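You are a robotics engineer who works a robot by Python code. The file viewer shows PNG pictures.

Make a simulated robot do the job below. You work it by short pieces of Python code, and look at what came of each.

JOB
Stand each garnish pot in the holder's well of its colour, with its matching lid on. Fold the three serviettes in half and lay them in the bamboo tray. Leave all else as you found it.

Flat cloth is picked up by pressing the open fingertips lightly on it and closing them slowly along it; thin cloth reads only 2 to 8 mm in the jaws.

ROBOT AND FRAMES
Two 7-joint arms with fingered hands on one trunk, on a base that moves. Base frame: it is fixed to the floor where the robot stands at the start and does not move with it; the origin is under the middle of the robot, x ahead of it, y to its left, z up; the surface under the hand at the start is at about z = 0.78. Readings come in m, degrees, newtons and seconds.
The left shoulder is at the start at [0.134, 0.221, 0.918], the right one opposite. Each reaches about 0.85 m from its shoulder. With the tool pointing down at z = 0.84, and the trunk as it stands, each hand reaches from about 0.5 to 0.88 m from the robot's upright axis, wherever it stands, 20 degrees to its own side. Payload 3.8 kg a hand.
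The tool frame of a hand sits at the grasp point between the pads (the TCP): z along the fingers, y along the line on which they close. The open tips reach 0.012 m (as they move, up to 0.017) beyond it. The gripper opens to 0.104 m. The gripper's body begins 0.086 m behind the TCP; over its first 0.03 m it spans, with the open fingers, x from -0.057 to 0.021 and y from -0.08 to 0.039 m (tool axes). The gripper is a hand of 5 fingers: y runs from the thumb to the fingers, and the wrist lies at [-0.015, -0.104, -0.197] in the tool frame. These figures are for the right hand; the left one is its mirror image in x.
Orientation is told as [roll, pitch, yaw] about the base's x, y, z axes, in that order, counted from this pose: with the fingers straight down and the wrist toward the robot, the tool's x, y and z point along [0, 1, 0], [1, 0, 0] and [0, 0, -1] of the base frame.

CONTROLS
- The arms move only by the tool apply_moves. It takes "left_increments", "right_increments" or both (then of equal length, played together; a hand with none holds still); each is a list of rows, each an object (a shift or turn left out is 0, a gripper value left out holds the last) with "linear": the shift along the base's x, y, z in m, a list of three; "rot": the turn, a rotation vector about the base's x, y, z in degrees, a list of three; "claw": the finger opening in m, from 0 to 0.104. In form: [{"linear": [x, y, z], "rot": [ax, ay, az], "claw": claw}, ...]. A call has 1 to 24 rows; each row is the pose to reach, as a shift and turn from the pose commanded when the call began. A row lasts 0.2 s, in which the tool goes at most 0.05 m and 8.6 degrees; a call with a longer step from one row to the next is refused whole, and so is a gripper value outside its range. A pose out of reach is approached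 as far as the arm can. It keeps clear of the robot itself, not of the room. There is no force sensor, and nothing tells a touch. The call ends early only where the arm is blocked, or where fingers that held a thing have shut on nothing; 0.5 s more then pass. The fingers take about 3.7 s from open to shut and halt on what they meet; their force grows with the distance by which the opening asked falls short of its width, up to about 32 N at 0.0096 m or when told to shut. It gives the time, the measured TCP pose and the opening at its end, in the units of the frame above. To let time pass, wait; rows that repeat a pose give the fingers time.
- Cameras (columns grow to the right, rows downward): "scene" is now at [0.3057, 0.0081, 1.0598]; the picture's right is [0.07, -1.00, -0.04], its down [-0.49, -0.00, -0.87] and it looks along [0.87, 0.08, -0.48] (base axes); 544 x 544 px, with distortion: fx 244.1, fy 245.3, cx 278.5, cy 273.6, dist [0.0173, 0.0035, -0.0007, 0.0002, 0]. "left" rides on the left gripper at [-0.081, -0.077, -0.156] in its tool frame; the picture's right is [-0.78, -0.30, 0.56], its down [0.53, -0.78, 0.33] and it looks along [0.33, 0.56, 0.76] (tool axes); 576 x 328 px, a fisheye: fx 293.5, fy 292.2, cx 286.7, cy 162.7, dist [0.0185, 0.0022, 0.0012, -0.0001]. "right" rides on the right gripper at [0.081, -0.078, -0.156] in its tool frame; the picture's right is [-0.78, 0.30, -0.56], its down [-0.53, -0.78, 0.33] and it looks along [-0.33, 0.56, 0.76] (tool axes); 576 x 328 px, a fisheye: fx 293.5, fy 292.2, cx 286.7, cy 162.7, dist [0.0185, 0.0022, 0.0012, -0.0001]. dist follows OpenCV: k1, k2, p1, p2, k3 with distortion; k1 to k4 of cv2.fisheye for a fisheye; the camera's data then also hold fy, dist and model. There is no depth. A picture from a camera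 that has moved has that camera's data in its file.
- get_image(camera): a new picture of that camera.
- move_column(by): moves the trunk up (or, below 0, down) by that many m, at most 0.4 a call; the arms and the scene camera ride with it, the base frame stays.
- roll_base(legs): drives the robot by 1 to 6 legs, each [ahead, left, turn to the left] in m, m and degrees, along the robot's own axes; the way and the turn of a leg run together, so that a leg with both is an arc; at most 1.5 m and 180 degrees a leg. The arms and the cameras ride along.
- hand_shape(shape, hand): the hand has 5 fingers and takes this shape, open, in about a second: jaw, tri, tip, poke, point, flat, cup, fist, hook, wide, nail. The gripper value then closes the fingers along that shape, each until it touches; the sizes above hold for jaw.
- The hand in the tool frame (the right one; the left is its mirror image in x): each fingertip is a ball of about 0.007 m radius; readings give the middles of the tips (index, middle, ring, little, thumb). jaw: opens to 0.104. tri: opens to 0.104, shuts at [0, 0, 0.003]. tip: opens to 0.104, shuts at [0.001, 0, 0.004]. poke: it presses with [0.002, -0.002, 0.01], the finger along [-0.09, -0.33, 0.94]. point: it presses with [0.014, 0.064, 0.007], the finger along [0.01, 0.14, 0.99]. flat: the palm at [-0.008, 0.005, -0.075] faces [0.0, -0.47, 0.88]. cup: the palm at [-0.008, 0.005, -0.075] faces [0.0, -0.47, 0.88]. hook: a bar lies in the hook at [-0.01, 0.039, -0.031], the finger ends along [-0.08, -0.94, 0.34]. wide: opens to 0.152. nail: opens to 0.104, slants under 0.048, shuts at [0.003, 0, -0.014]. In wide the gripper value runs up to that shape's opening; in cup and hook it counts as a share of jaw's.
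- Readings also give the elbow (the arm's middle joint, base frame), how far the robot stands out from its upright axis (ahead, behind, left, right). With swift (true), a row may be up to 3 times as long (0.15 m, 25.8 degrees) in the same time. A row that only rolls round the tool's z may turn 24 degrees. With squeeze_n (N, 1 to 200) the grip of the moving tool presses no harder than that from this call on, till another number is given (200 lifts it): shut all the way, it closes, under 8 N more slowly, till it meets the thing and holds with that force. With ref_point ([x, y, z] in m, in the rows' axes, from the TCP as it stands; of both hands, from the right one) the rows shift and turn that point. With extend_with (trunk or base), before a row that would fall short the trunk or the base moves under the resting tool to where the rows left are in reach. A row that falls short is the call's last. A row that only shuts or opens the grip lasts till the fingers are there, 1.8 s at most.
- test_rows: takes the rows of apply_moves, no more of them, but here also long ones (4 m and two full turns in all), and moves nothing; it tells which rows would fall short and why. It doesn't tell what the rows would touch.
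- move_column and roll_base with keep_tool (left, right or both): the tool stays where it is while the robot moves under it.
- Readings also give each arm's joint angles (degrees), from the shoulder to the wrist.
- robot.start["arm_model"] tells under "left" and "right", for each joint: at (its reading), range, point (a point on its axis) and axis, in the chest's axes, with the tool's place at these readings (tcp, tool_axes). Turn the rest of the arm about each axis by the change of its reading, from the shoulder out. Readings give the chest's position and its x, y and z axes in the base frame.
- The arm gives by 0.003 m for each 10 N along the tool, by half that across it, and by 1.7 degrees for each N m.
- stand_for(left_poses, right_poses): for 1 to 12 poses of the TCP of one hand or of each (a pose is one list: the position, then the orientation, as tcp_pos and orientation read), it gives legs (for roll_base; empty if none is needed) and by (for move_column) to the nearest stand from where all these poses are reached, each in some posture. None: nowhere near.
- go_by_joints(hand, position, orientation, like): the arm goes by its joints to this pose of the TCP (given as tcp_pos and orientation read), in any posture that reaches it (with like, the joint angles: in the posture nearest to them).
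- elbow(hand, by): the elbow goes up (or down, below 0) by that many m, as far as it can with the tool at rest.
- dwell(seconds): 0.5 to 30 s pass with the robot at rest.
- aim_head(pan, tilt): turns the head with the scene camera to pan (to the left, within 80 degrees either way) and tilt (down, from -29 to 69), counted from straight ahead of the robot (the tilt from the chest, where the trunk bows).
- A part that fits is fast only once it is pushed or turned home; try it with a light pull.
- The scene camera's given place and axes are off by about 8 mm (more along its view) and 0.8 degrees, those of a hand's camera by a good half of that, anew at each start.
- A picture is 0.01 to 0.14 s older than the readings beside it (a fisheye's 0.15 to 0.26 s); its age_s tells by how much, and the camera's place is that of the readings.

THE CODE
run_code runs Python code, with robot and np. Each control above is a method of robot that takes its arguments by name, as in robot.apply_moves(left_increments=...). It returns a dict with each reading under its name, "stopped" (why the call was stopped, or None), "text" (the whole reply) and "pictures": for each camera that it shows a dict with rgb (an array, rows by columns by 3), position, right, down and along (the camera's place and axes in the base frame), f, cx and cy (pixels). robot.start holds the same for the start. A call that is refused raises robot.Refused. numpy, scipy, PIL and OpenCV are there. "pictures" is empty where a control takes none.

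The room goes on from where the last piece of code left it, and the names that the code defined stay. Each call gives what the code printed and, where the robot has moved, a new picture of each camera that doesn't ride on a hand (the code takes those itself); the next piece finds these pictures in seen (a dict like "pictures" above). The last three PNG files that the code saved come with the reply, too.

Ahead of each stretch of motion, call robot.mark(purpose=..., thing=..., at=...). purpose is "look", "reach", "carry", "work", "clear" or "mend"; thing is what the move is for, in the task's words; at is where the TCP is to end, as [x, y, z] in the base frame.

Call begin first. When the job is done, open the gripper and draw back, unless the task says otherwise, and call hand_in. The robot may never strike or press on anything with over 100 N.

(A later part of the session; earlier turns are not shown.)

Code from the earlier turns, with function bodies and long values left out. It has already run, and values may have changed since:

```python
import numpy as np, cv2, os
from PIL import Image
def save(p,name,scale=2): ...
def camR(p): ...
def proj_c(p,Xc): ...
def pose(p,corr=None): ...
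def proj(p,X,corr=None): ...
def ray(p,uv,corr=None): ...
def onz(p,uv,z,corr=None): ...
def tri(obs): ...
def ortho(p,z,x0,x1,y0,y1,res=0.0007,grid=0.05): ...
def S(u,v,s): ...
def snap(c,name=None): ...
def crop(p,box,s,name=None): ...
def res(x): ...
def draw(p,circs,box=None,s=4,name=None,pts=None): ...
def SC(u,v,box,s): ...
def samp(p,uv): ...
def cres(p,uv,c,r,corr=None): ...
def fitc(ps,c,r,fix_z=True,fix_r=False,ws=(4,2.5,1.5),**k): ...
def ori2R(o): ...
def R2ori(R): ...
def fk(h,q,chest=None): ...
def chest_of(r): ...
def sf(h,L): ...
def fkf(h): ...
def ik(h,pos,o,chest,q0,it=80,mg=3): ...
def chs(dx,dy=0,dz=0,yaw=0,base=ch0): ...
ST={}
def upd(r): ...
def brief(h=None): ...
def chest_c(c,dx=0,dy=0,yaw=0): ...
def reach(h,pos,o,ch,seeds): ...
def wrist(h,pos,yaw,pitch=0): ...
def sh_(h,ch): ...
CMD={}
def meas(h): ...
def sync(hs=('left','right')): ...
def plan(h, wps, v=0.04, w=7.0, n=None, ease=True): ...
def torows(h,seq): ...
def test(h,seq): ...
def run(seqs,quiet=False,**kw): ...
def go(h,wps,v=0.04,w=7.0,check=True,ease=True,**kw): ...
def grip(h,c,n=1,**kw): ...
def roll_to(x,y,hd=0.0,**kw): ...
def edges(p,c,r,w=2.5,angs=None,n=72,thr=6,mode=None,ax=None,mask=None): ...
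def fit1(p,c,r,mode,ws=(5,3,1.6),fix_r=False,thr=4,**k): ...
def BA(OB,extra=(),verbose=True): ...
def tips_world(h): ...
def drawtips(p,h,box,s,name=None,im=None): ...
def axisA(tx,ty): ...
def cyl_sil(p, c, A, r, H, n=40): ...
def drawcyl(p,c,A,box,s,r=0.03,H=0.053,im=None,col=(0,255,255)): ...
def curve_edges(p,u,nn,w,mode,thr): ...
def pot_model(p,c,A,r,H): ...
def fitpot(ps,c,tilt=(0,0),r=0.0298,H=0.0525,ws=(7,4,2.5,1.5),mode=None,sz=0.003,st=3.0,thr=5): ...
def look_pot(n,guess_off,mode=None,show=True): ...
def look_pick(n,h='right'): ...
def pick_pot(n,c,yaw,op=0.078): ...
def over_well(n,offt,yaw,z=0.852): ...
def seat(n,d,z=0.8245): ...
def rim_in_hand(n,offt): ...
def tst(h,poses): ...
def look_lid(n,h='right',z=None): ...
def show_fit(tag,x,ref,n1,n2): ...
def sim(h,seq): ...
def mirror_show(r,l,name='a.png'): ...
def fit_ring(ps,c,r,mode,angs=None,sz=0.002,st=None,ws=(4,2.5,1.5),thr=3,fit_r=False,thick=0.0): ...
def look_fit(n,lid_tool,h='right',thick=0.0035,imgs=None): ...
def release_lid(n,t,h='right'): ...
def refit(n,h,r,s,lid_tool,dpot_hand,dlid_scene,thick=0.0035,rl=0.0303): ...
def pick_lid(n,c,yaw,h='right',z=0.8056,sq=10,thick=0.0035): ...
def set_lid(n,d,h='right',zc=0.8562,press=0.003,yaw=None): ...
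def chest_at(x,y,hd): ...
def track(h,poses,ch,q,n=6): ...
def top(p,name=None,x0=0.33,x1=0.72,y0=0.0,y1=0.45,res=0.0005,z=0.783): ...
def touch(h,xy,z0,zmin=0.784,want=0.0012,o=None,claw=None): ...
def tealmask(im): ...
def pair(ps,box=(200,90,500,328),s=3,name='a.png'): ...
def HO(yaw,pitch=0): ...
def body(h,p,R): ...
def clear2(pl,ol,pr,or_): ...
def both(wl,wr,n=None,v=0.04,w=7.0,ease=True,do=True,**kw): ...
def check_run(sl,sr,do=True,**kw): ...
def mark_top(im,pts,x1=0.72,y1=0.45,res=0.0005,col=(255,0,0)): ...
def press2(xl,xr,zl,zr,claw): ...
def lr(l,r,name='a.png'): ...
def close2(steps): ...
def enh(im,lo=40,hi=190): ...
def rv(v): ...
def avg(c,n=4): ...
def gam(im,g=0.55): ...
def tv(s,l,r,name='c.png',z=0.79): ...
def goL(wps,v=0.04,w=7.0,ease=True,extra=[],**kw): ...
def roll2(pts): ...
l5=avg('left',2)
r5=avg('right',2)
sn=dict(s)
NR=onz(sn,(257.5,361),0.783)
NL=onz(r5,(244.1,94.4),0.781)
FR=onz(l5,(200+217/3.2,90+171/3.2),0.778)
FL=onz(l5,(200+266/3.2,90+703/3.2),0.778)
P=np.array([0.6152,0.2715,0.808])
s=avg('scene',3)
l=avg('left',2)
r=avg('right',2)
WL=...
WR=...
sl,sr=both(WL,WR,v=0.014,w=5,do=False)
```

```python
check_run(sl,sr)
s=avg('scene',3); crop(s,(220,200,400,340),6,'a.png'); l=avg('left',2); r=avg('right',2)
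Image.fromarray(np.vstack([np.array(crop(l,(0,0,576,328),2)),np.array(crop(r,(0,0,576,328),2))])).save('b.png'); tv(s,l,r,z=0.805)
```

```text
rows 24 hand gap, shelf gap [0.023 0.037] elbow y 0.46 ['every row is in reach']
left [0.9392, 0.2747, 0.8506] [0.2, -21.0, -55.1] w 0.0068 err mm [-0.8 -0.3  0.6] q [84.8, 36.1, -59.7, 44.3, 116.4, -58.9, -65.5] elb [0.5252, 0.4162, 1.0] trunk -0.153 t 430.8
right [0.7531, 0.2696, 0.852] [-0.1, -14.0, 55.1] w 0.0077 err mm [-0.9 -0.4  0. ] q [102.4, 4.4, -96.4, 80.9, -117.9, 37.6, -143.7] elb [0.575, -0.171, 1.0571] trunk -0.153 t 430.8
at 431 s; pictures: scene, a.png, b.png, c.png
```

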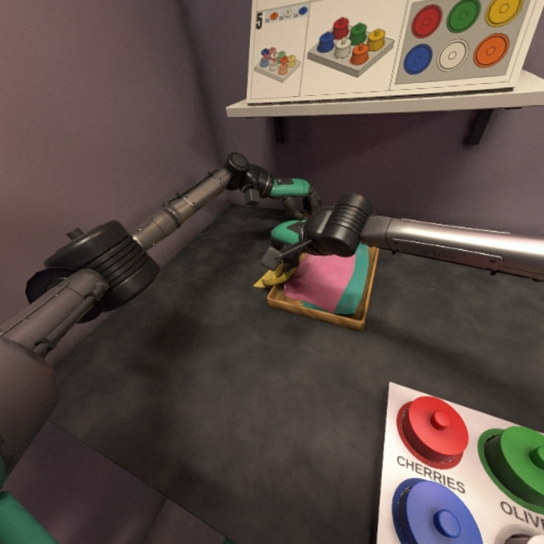

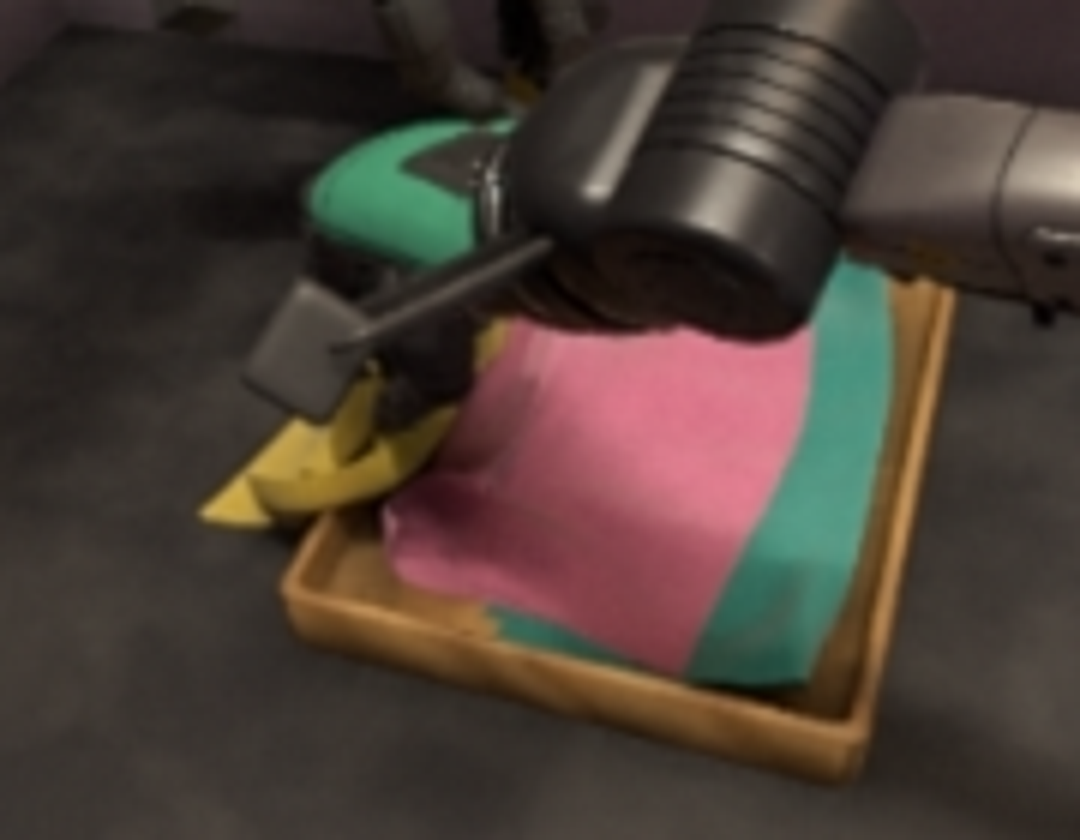

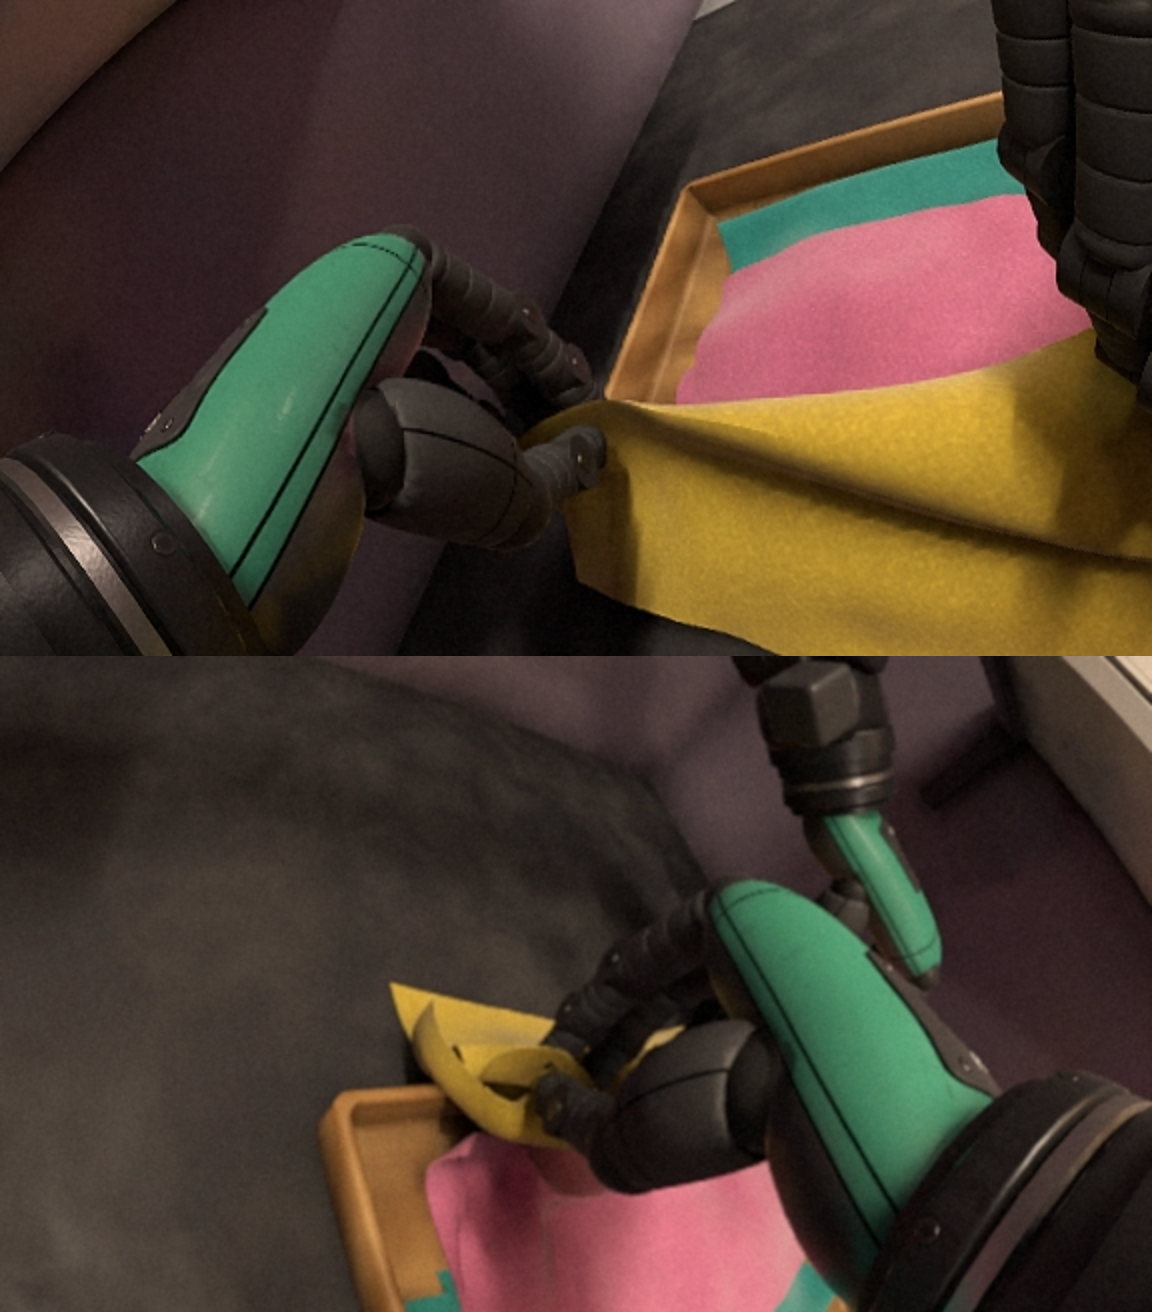

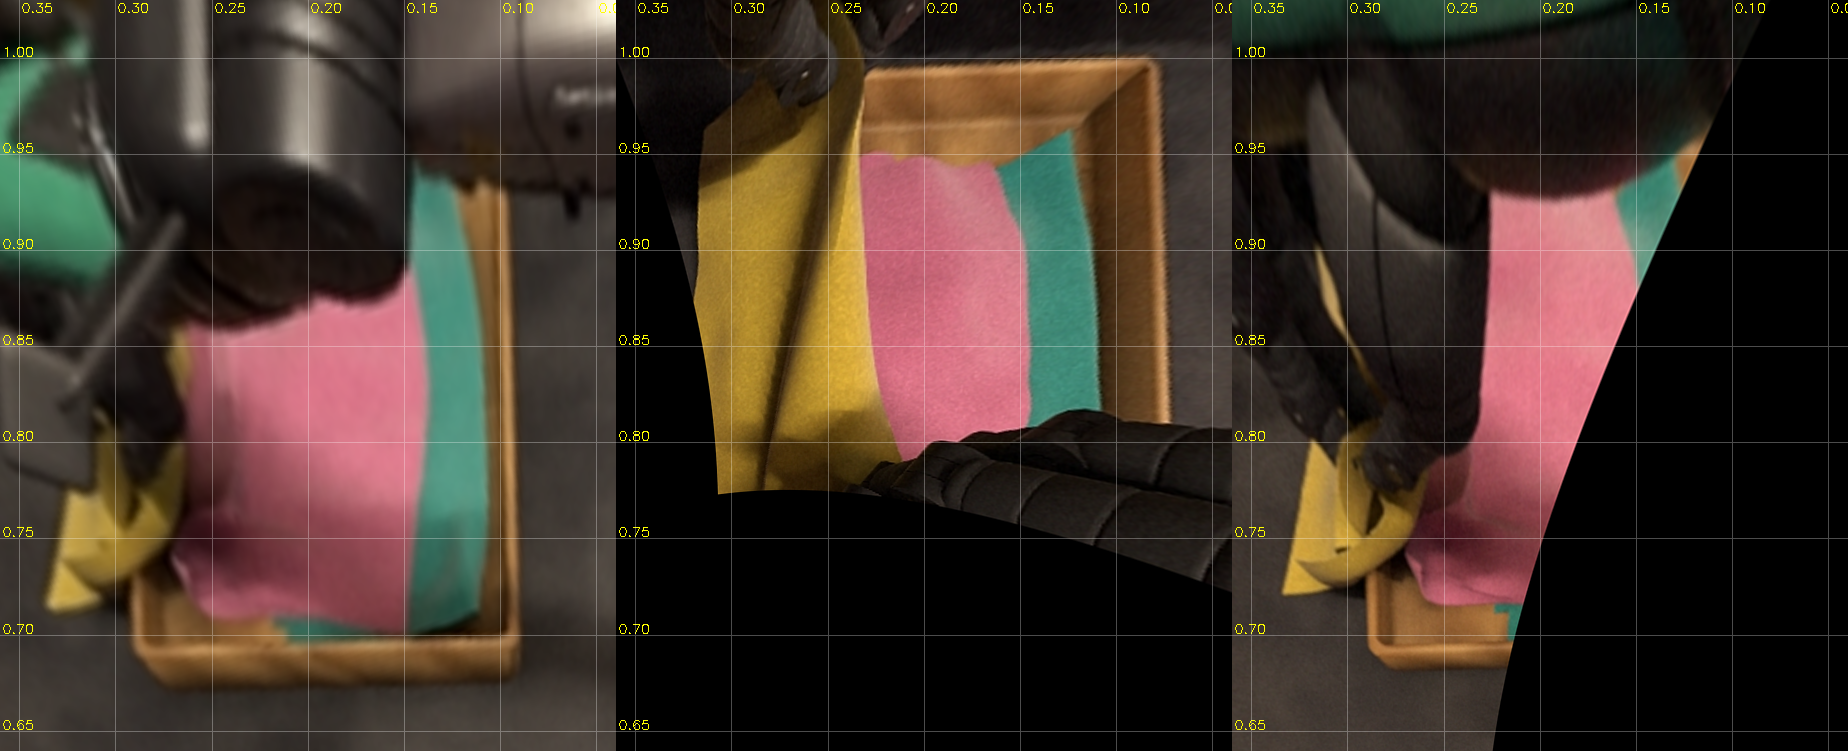

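```python
robot.mark(purpose='carry',thing='yellow serviette',at=[0.754,0.14,0.823])
both([([0.939,0.228,0.837],HO(-55,17),None),([0.938,0.163,0.823],HO(-55,13),None)],
     [([0.754,0.215,0.837],HO(55,12),None),([0.754,0.140,0.823],HO(55,10),None)],v=0.013,w=5)
s=avg('scene',3); crop(s,(240,200,400,340),6,'a.png'); l=avg('left',2); r=avg('right',2)
Image.fromarray(np.vstack([np.array(crop(l,(0,0,576,328),2)),np.array(crop(r,(0,0,576,328),2))])).save('b.png'); tv(s,l,r,z=0.805)
```

```text
rows 12 hand gap, shelf gap [0.028 0.041] elbow y 0.42 ['every row is in reach']
left [0.9368, 0.1623, 0.8234] [0.1, -13.0, -55.0] w 0.0068 err mm [-1.2 -0.7  0.4] q [87.9, 27.8, -70.4, 50.0, 105.9, -51.1, -47.6] elb [0.546, 0.376, 1.0019] trunk -0.153 t 433.7
right [0.7529, 0.1397, 0.8236] [-0.2, -10.0, 55.0] w 0.0077 err mm [-1.1 -0.3  0.6] q [102.8, 25.8, -99.5, 97.5, -113.3, 36.4, -151.1] elb [0.5571, -0.2788, 1.0569] trunk -0.153 t 433.7
at 434 s; pictures: scene, a.png, b.png, c.png
```

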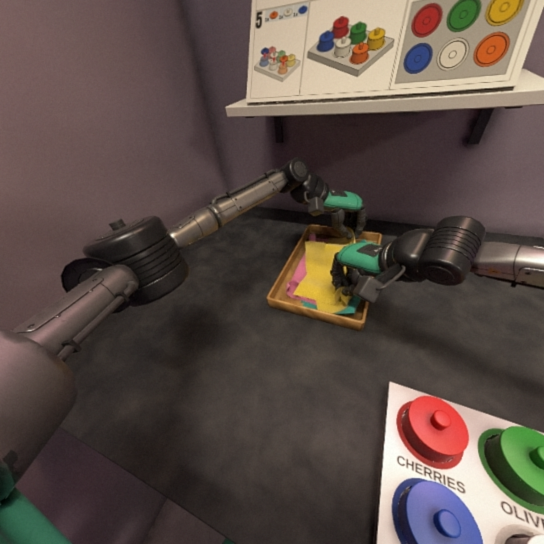

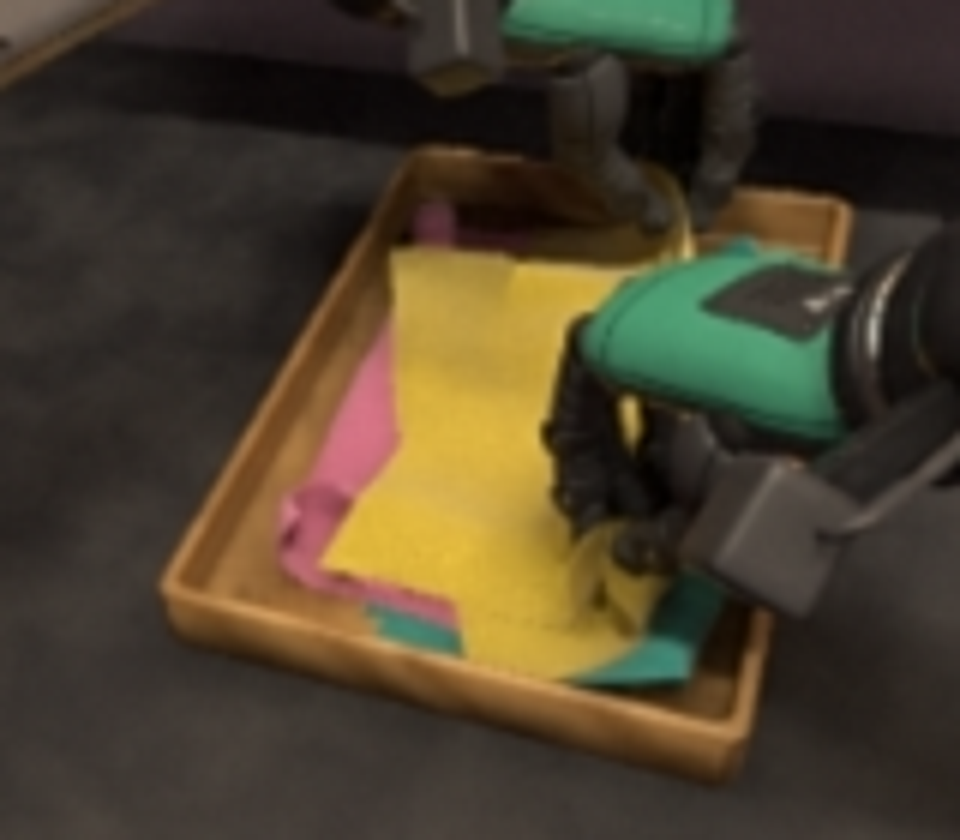

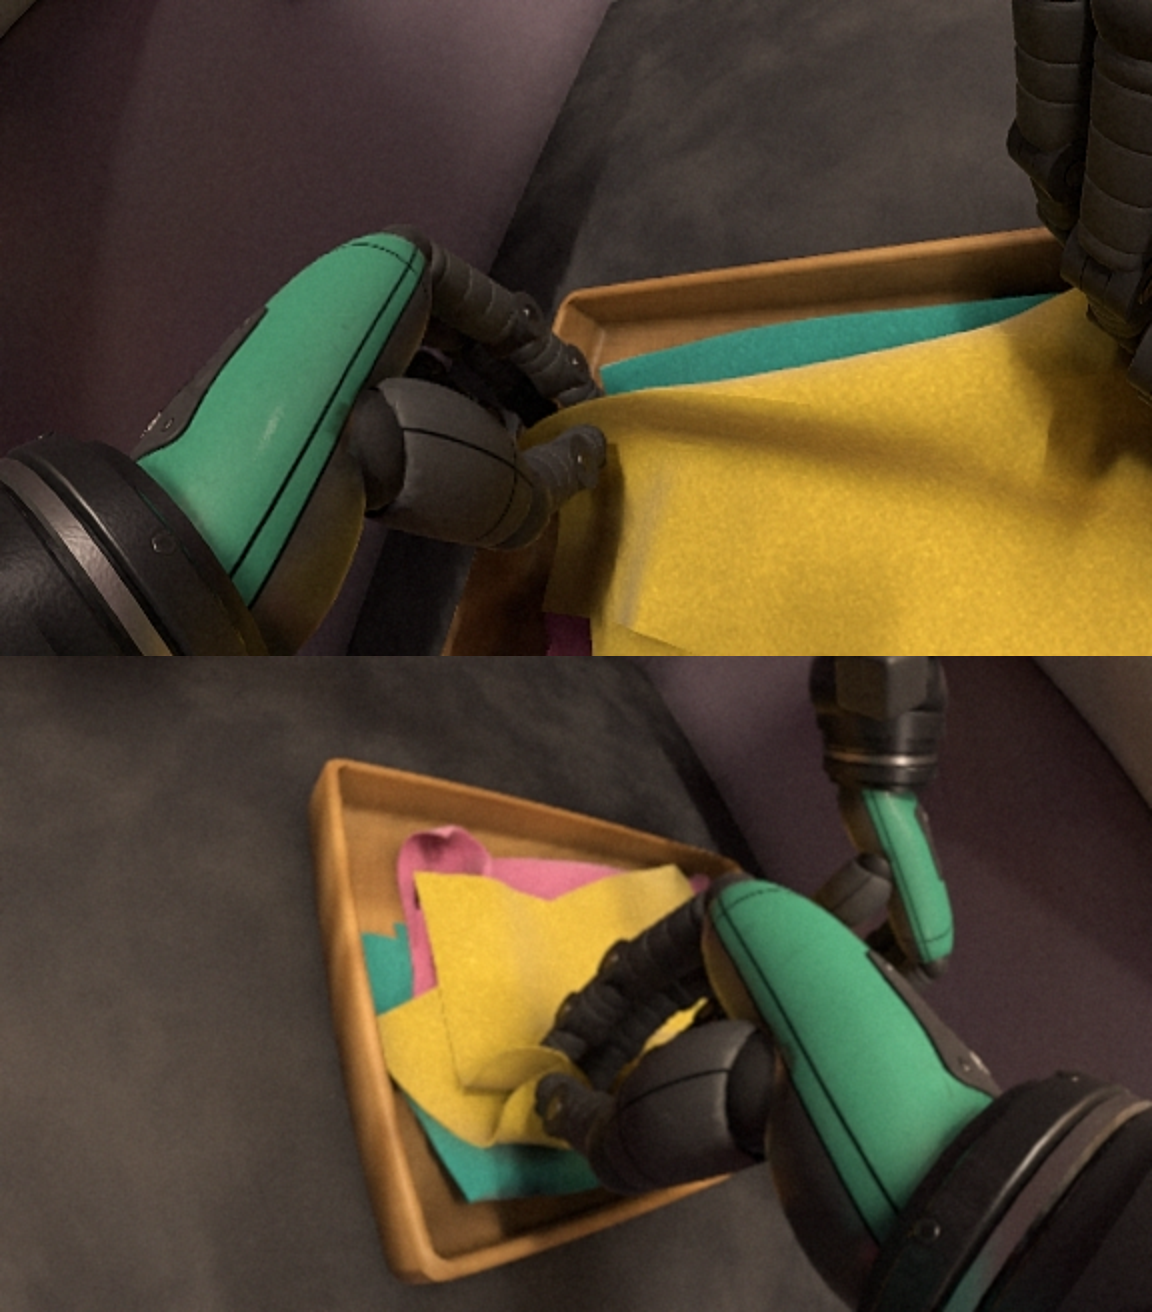

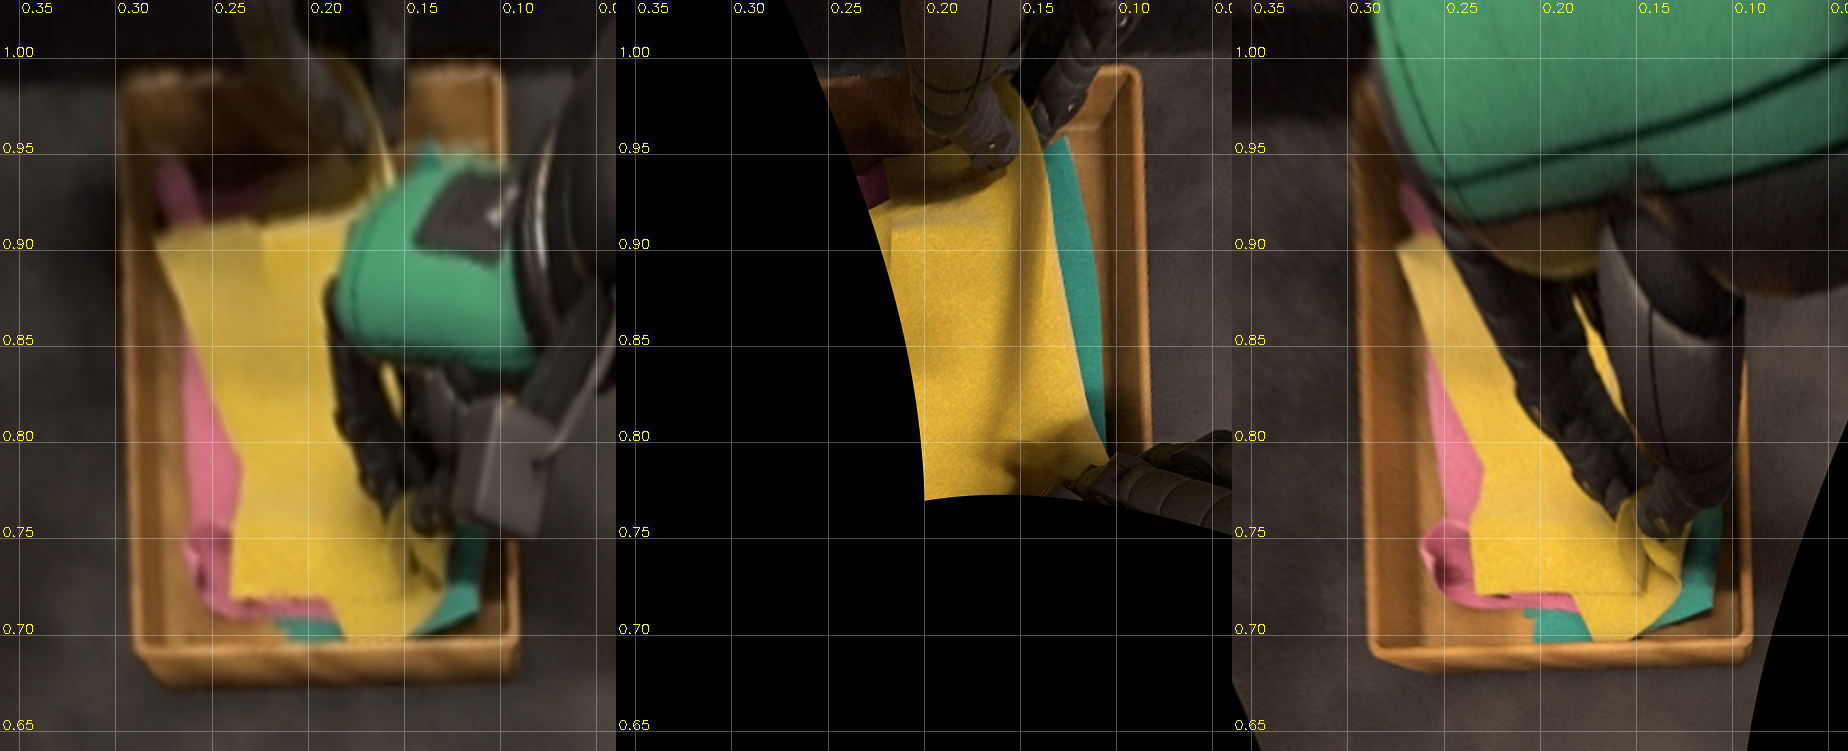

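```python
robot.mark(purpose='mend',thing='yellow serviette',at=[0.445,0.25,0.815])
both([([0.931,0.205,0.868],HO(-55,24),None,0.016),([0.906,0.255,0.932],HO(-56,28),None,0.02),([0.862,0.272,0.948],HO(-58,12),None,0.02)],
     [([0.746,0.185,0.870],HO(55,14),None,0.016),([0.720,0.250,0.938],HO(55,15),None,0.02),([0.676,0.280,0.946],HO(55,4),None,0.02)],w=5)
s=snap('scene'); crop(s,(240,200,400,340),6,'a.png')
roll2([(0.12,0.042),(0.042,-0.043)])
```

```text
rows 13 hand gap, shelf gap [0.022 0.02 ] elbow y 0.481 ['every row is in reach']
left [0.8611, 0.2716, 0.9481] [0.2, -12.0, -58.0] w 0.0068 err mm [-0.9 -0.4  0.1] q [92.6, 51.0, -62.9, 72.8, 108.7, -66.9, -41.8] elb [0.4862, 0.4749, 1.04] trunk -0.153 t 437.0
right [0.6755, 0.2803, 0.9468] [-0.1, -3.9, 55.0] w 0.0077 err mm [-0.5  0.3  0.8] q [114.7, 0.2, -89.1, 86.3, -103.0, 57.5, -142.2] elb [0.569, -0.1499, 1.1222] trunk -0.153 t 437.0
left [0.7021, 0.187, 0.9497] [0.3, -12.1, -58.0] w 0.0068 jaw q [92.7, 50.9, -62.9, 72.6, 108.8, -67.0, -41.9] elb [0.3279, 0.39, 1.04]
right [0.5156, 0.1949, 0.9471] [-0.1, -4.0, 55.0] w 0.0076 jaw q [114.7, 0.3, -89.1, 86.5, -103.1, 57.4, -142.0] elb [0.4099, -0.234, 1.122]
base [0.0455, -0.0383, 0.1] chest [0.0842, -0.0413, 1.0752] pitch 13.7 trunk [-0.153, 0.303] out [0.72, 0.36, 0.5, 0.33] t 440.1 stopped None
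at 440 s; pictures: scene, a.png
```

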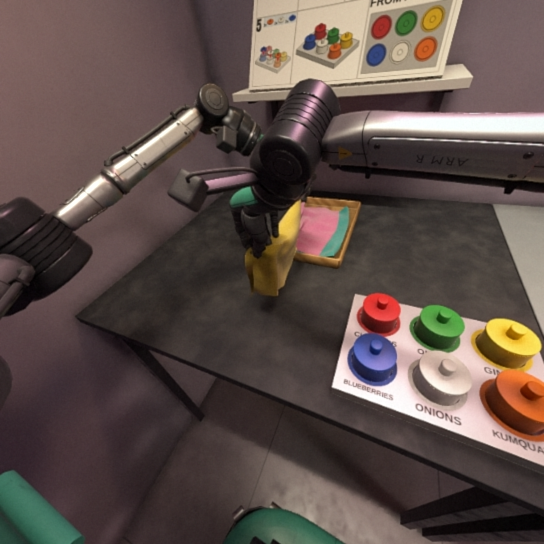

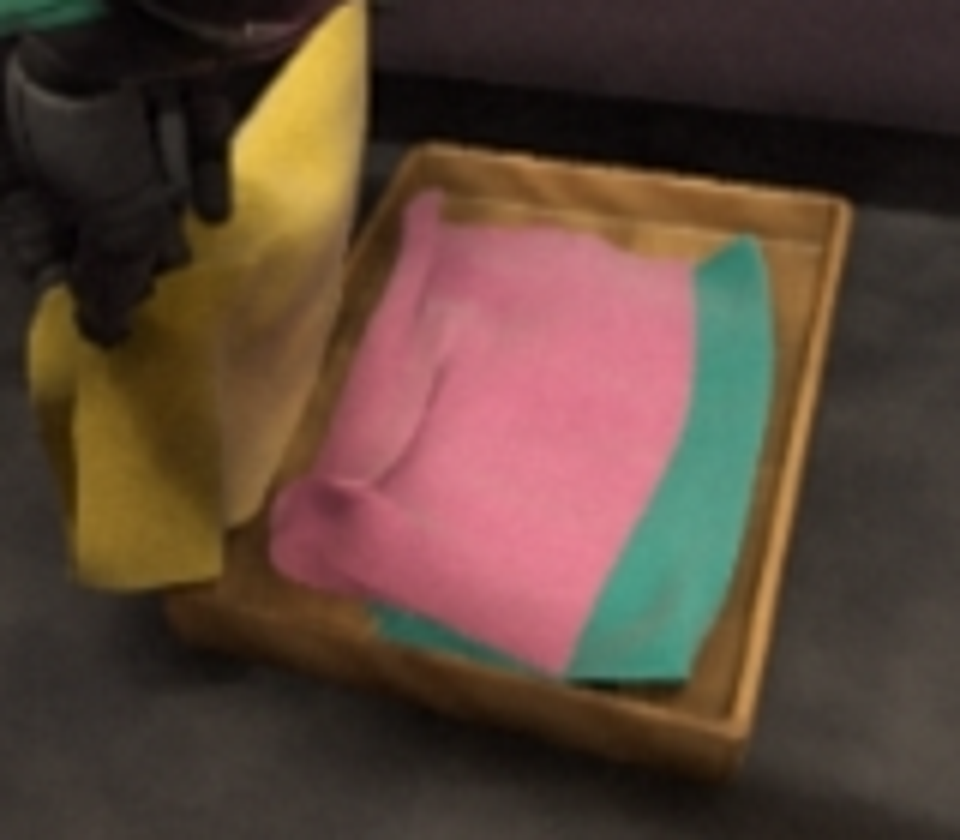

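```python
print(CMD)
print({k:v for k,v in ST.items() if k not in('pictures','text')})
s=avg('scene',3); l=avg('left',3); r=avg('right',3)
from PIL import Image
Image.fromarray(s['rgb']).resize((1088,1088),Image.LANCZOS).save('a.png')
lr(l,r)
```

```text
{'left': (array([0.7021, 0.187 , 0.9497]), array([[ 0.8475,  0.5181,  0.1155],
       [ 0.5308, -0.8292, -0.175 ],
       [ 0.0051,  0.2096, -0.9778]])), 'right': (array([0.5156, 0.1949, 0.9471]), array([[-0.8191,  0.5722,  0.0414],
       [ 0.5737,  0.8172,  0.0561],
       [-0.0017,  0.0698, -0.9976]]))}
{'stopped': None, 'clock': 440.1, 'left_tcp_pos': [0.7021, 0.187, 0.9497], 'left_orientation': [0.3, -12.1, -58.0], 'left_grip_width': 0.0068, 'left_shape': 'jaw', 'left_fingertips': [[-0.0067, 0.0087, 0.0038], [0.01, 0.0093, 0.0034], [0.0282, 0.0041, 0.0004], [0.0437, 0.006, -0.0124], [-0.0002, -0.0049, 0.0008]], 'left_joint angles': [92.7, 50.9, -62.9, 72.6, 108.8, -67.0, -41.9], 'left_elbow': [0.3279, 0.39, 1.04], 'right_tcp_pos': [0.5156, 0.1949, 0.9471], 'right_orientation': [-0.1, -4.0, 55.0], 'right_grip_width': 0.0076, 'right_shape': 'jaw', 'right_fingertips': [[0.0057, 0.0115, 0.0039], [-0.0111, 0.0094, 0.0031], [-0.0274, 0.0059, -0.0002], [-0.0437, 0.0065, -0.0123], [0.0014, -0.0045, 0.0003]], 'right_joint angles': [114.7, 0.3, -89.1, 86.5, -103.1, 57.4, -142.0], 'right_elbow': [0.4099, -0.234, 1.122], 'trunk travel left (down, up)': [-0.153, 0.303], 'robot x, y, heading': [0.0455, -0.0383, 0.1], 'stands out': [0.72, 0.36, 0.5, 0.33], 'chest position': [0.0842, -0.0413, 1.0752], 'chest axes': [[0.9714, -0.0019, -0.2374], [0.0022, 1.0, 0.0009], [0.2374, -0.0014, 0.9714]], 'head pan, tilt': [24.9, 30.0], "right joints allow a turn about the tool's z of": [70.0, -10.0], 'right_claw': 0.0, 'left_claw': 0.0, "left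 joints allow a turn about the tool's z of": [50.0, -180.0], 'stopped in row 1 (right hand)': 'the held thing left the tool; the commanded pose is now the measured one', 'right hand out of reach, approached as far as the arm can': 'row 8 (row 8: joint 2 at its end (1 is at the shoulder); short by 0.006 m and 0.0 degrees)', 'stopped in row 2 (left hand)': 'the held thing left the tool; the commanded pose is now the measured one', 'stopped in row 4 (right hand)': 'the held thing left the tool; the commanded pose is now the measured one'}
at 442 s; pictures: a.png
```

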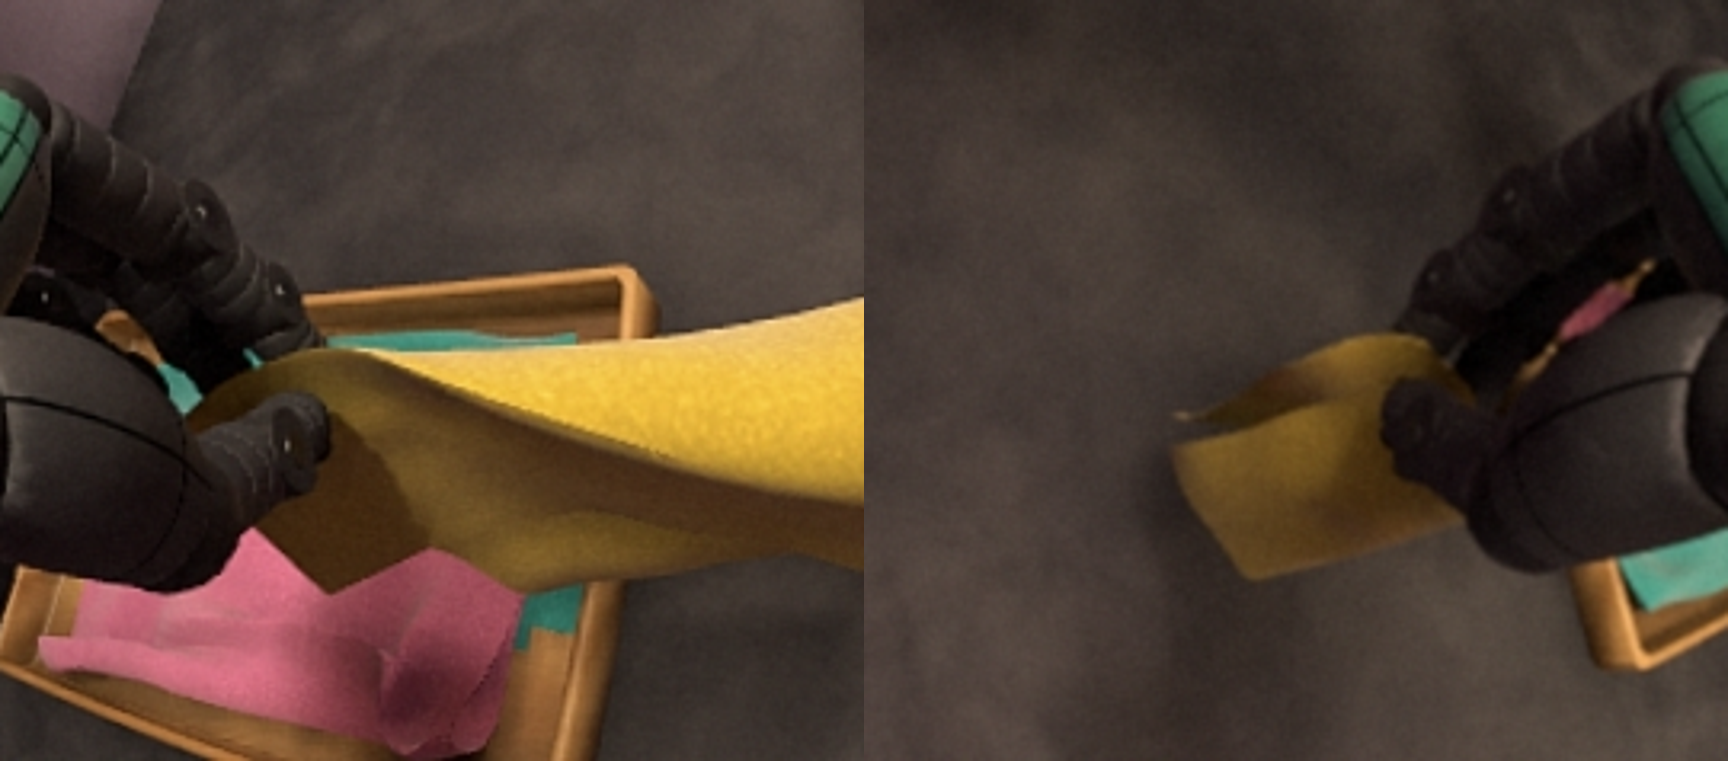

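```python
Image.fromarray(s['rgb']).resize((1088,1088),Image.LANCZOS).save('a.png')
Image.fromarray(np.hstack([l['rgb'],r['rgb']])).resize((1728,492),Image.LANCZOS).save('b.png')
```

```text
at 442 s; pictures: a.png, b.png
```

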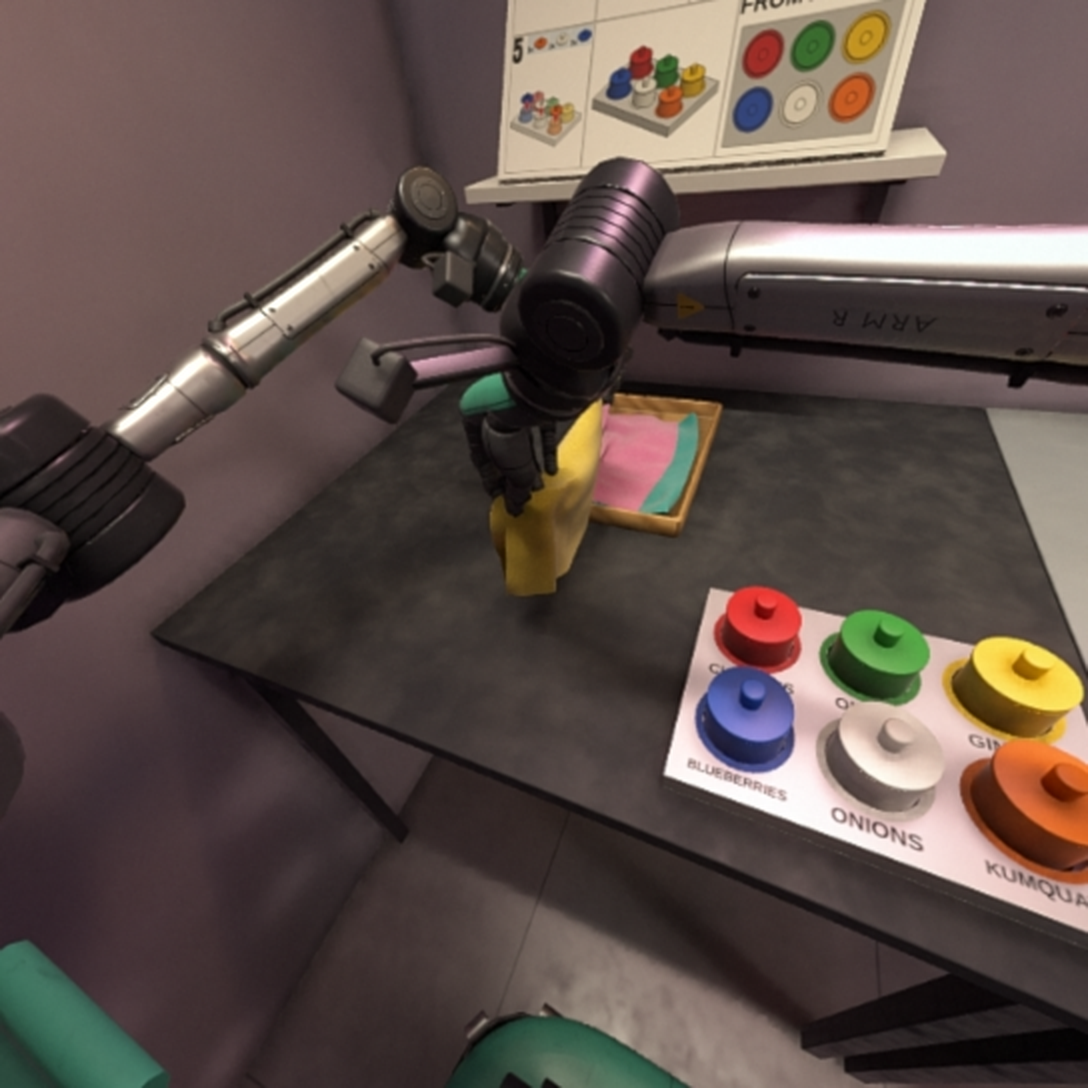

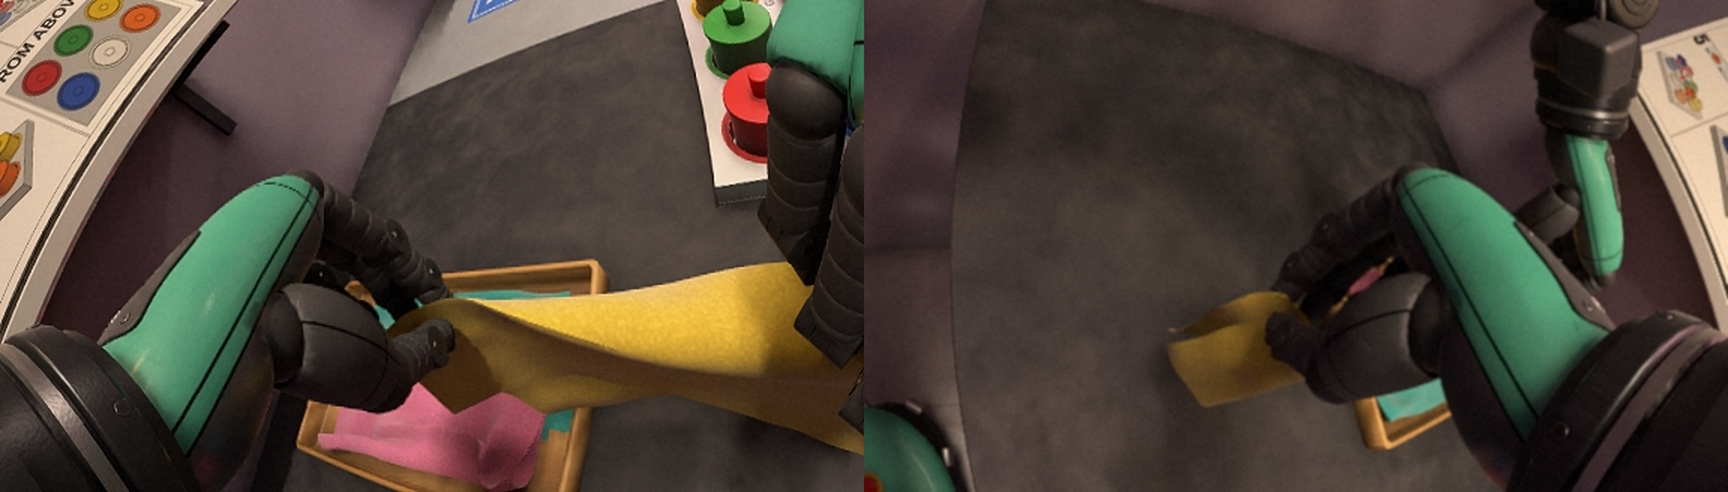

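```python
robot.mark(purpose='mend',thing='yellow serviette',at=[0.624,0.215,0.915])
wl=[((0.648,0.198,0.945),HO(-68,5),None),((0.625,0.212,0.918),HO(-73,1),None)]
wr=[((0.470,0.255,0.936),HO(66,2),None),((0.454,0.287,0.903),HO(72,0),None)]
sl,sr=both(wl,wr,v=0.025,do=False)
print([round(float(np.linalg.norm(a[0]-b[0])),3) for a,b in zip(sl,sr)])
```

```text
rows 6 hand gap, shelf gap [0.012 0.163] elbow y 0.417 ['every row is in reach']
[0.186, 0.185, 0.185, 0.186, 0.187, 0.187]
at 442 s; pictures: scene
```

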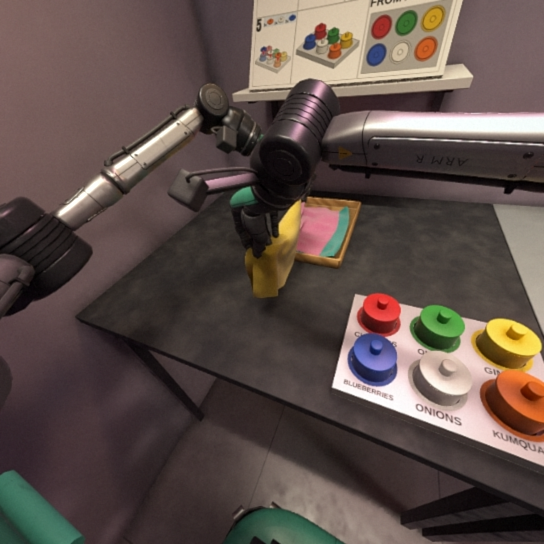

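```python
check_run(sl,sr)
s=avg('scene',3); l=avg('left',3); r=avg('right',3)
crop(s,(130,180,370,380),5,'a.png')
Image.fromarray(np.hstack([l['rgb'],r['rgb']])).resize((1728,492),Image.LANCZOS).save('b.png')
```

```text
rows 6 hand gap, shelf gap [0.012 0.163] elbow y 0.417 ['every row is in reach']
left [0.6253, 0.2121, 0.9173] [0.0, -1.1, -72.8] w 0.0068 err mm [ 0.3  0.1 -0.7] q [90.1, 57.7, -62.9, 82.8, 109.6, -79.3, -49.6] elb [0.3009, 0.414, 1.0368] trunk -0.153 t 444.3
right [0.455, 0.2883, 0.9022] [-0.1, -0.2, 72.0] w 0.0043 err mm [ 1.   1.3 -0.8] q [109.2, -18.2, -89.3, 69.1, -96.1, 55.2, -161.4] elb [0.391, -0.1419, 1.092] trunk -0.153 t 444.3
at 445 s; pictures: scene, a.png, b.png
```

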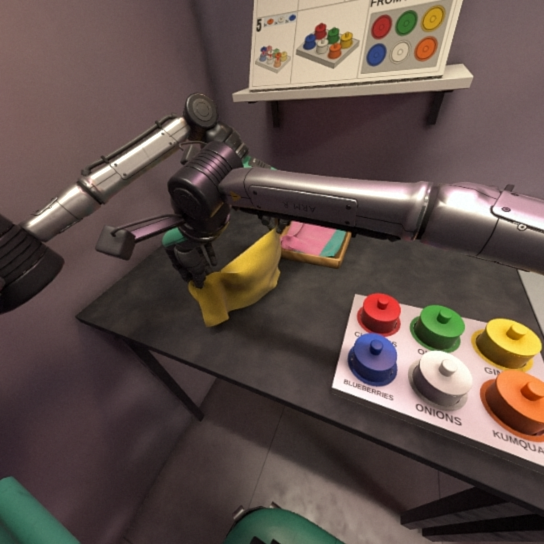

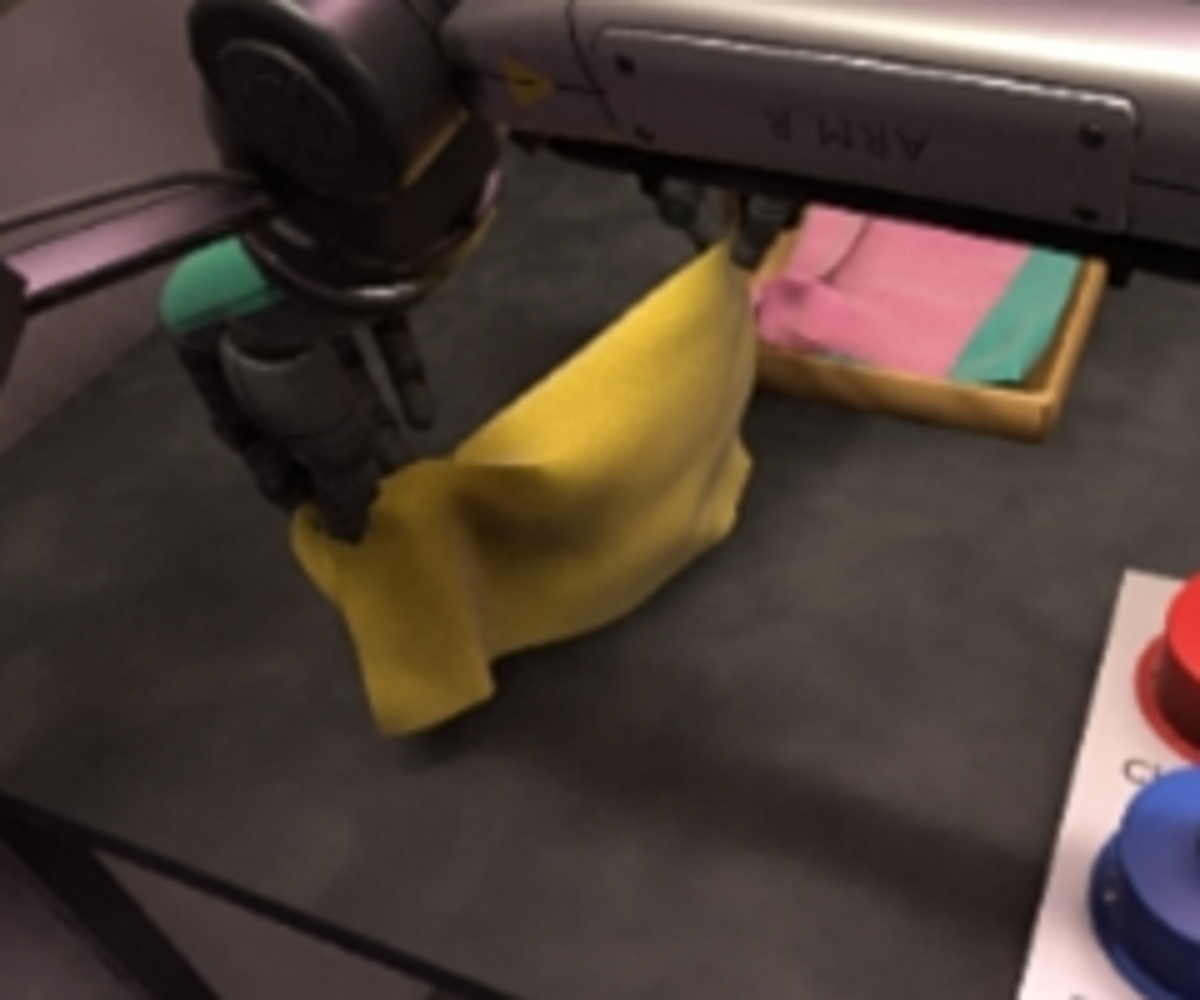

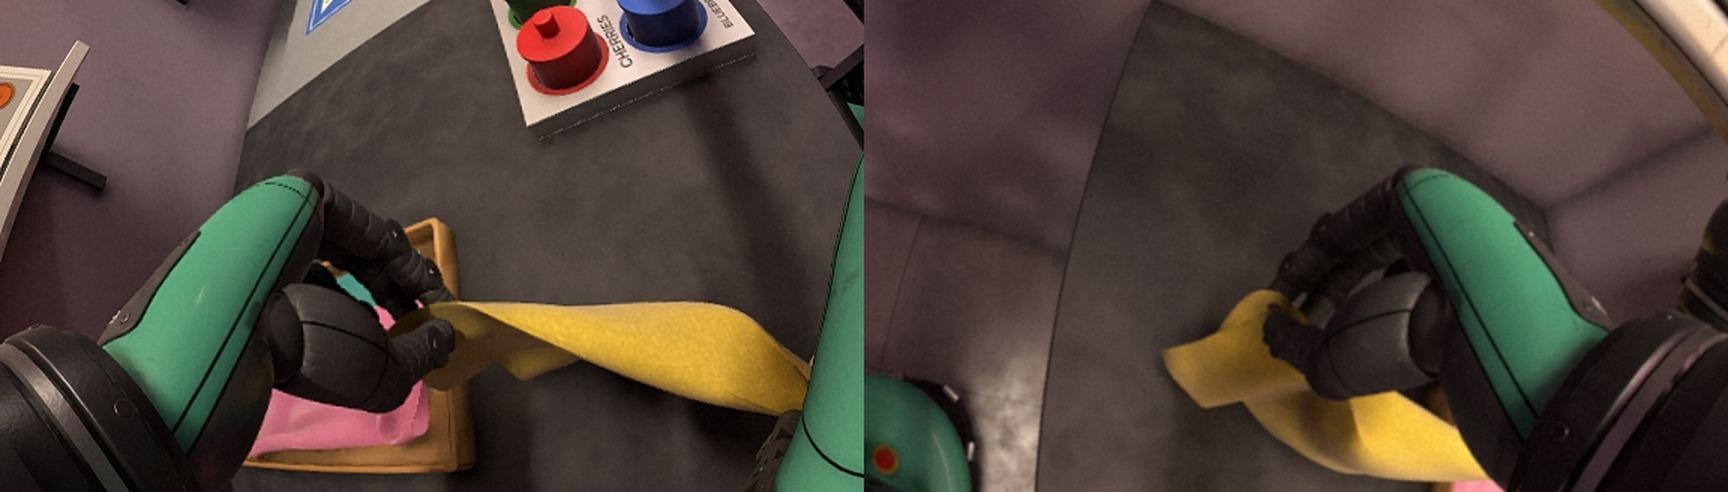

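```python
s=avg('scene',4); l=avg('left',4); r=avg('right',4)
print(r['rd']['right_grip_width'],r['rd']['right_fingertips'])
crop(r,(170,150,430,328),6,'a.png')
crop(s,(170,215,300,340),9,'b.png')
crop(l,(240,170,560,300),5,'c.png')
print(proj(s,tips_world('right')),proj(r,tips_world('right')))
```

```text
Traceback (most recent call last):
  File "code162", line 2, in <module>
    print(r['rd']['right_grip_width'],r['rd']['right_fingertips'])
          ~~~~~~~^^^^^^^^^^^^^^^^^^^^
KeyError: 'right_grip_width'
at 445 s; pictures: none, as the robot has not moved
```

```python
print(r['rd'])
crop(r,(170,150,430,328),6,'a.png')
crop(s,(170,215,300,340),9,'b.png')
crop(l,(240,170,560,300),5,'c.png')
print(proj(s,tips_world('right')),proj(r,tips_world('right')),ST['right_fingertips'])
```

```text
{'stopped': None, 'taken': ''}
[[191.8357 281.4164]
 [200.3165 275.9809]
 [209.312  271.1084]
 [213.8677 260.8516]
 [198.2616 282.2515]] [[280.6441 195.1844]
 [300.4669 207.945 ]
 [318.4687 225.2445]
 [347.1605 231.0758]
 [281.9105 216.5615]] [[0.0074, 0.011, 0.0034], [-0.0107, 0.0112, 0.0041], [-0.0277, 0.0055, 0.0016], [-0.0431, 0.0057, -0.0123], [0.0025, -0.0037, 0.0006]]
at 445 s; pictures: a.png, b.png, c.png
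```

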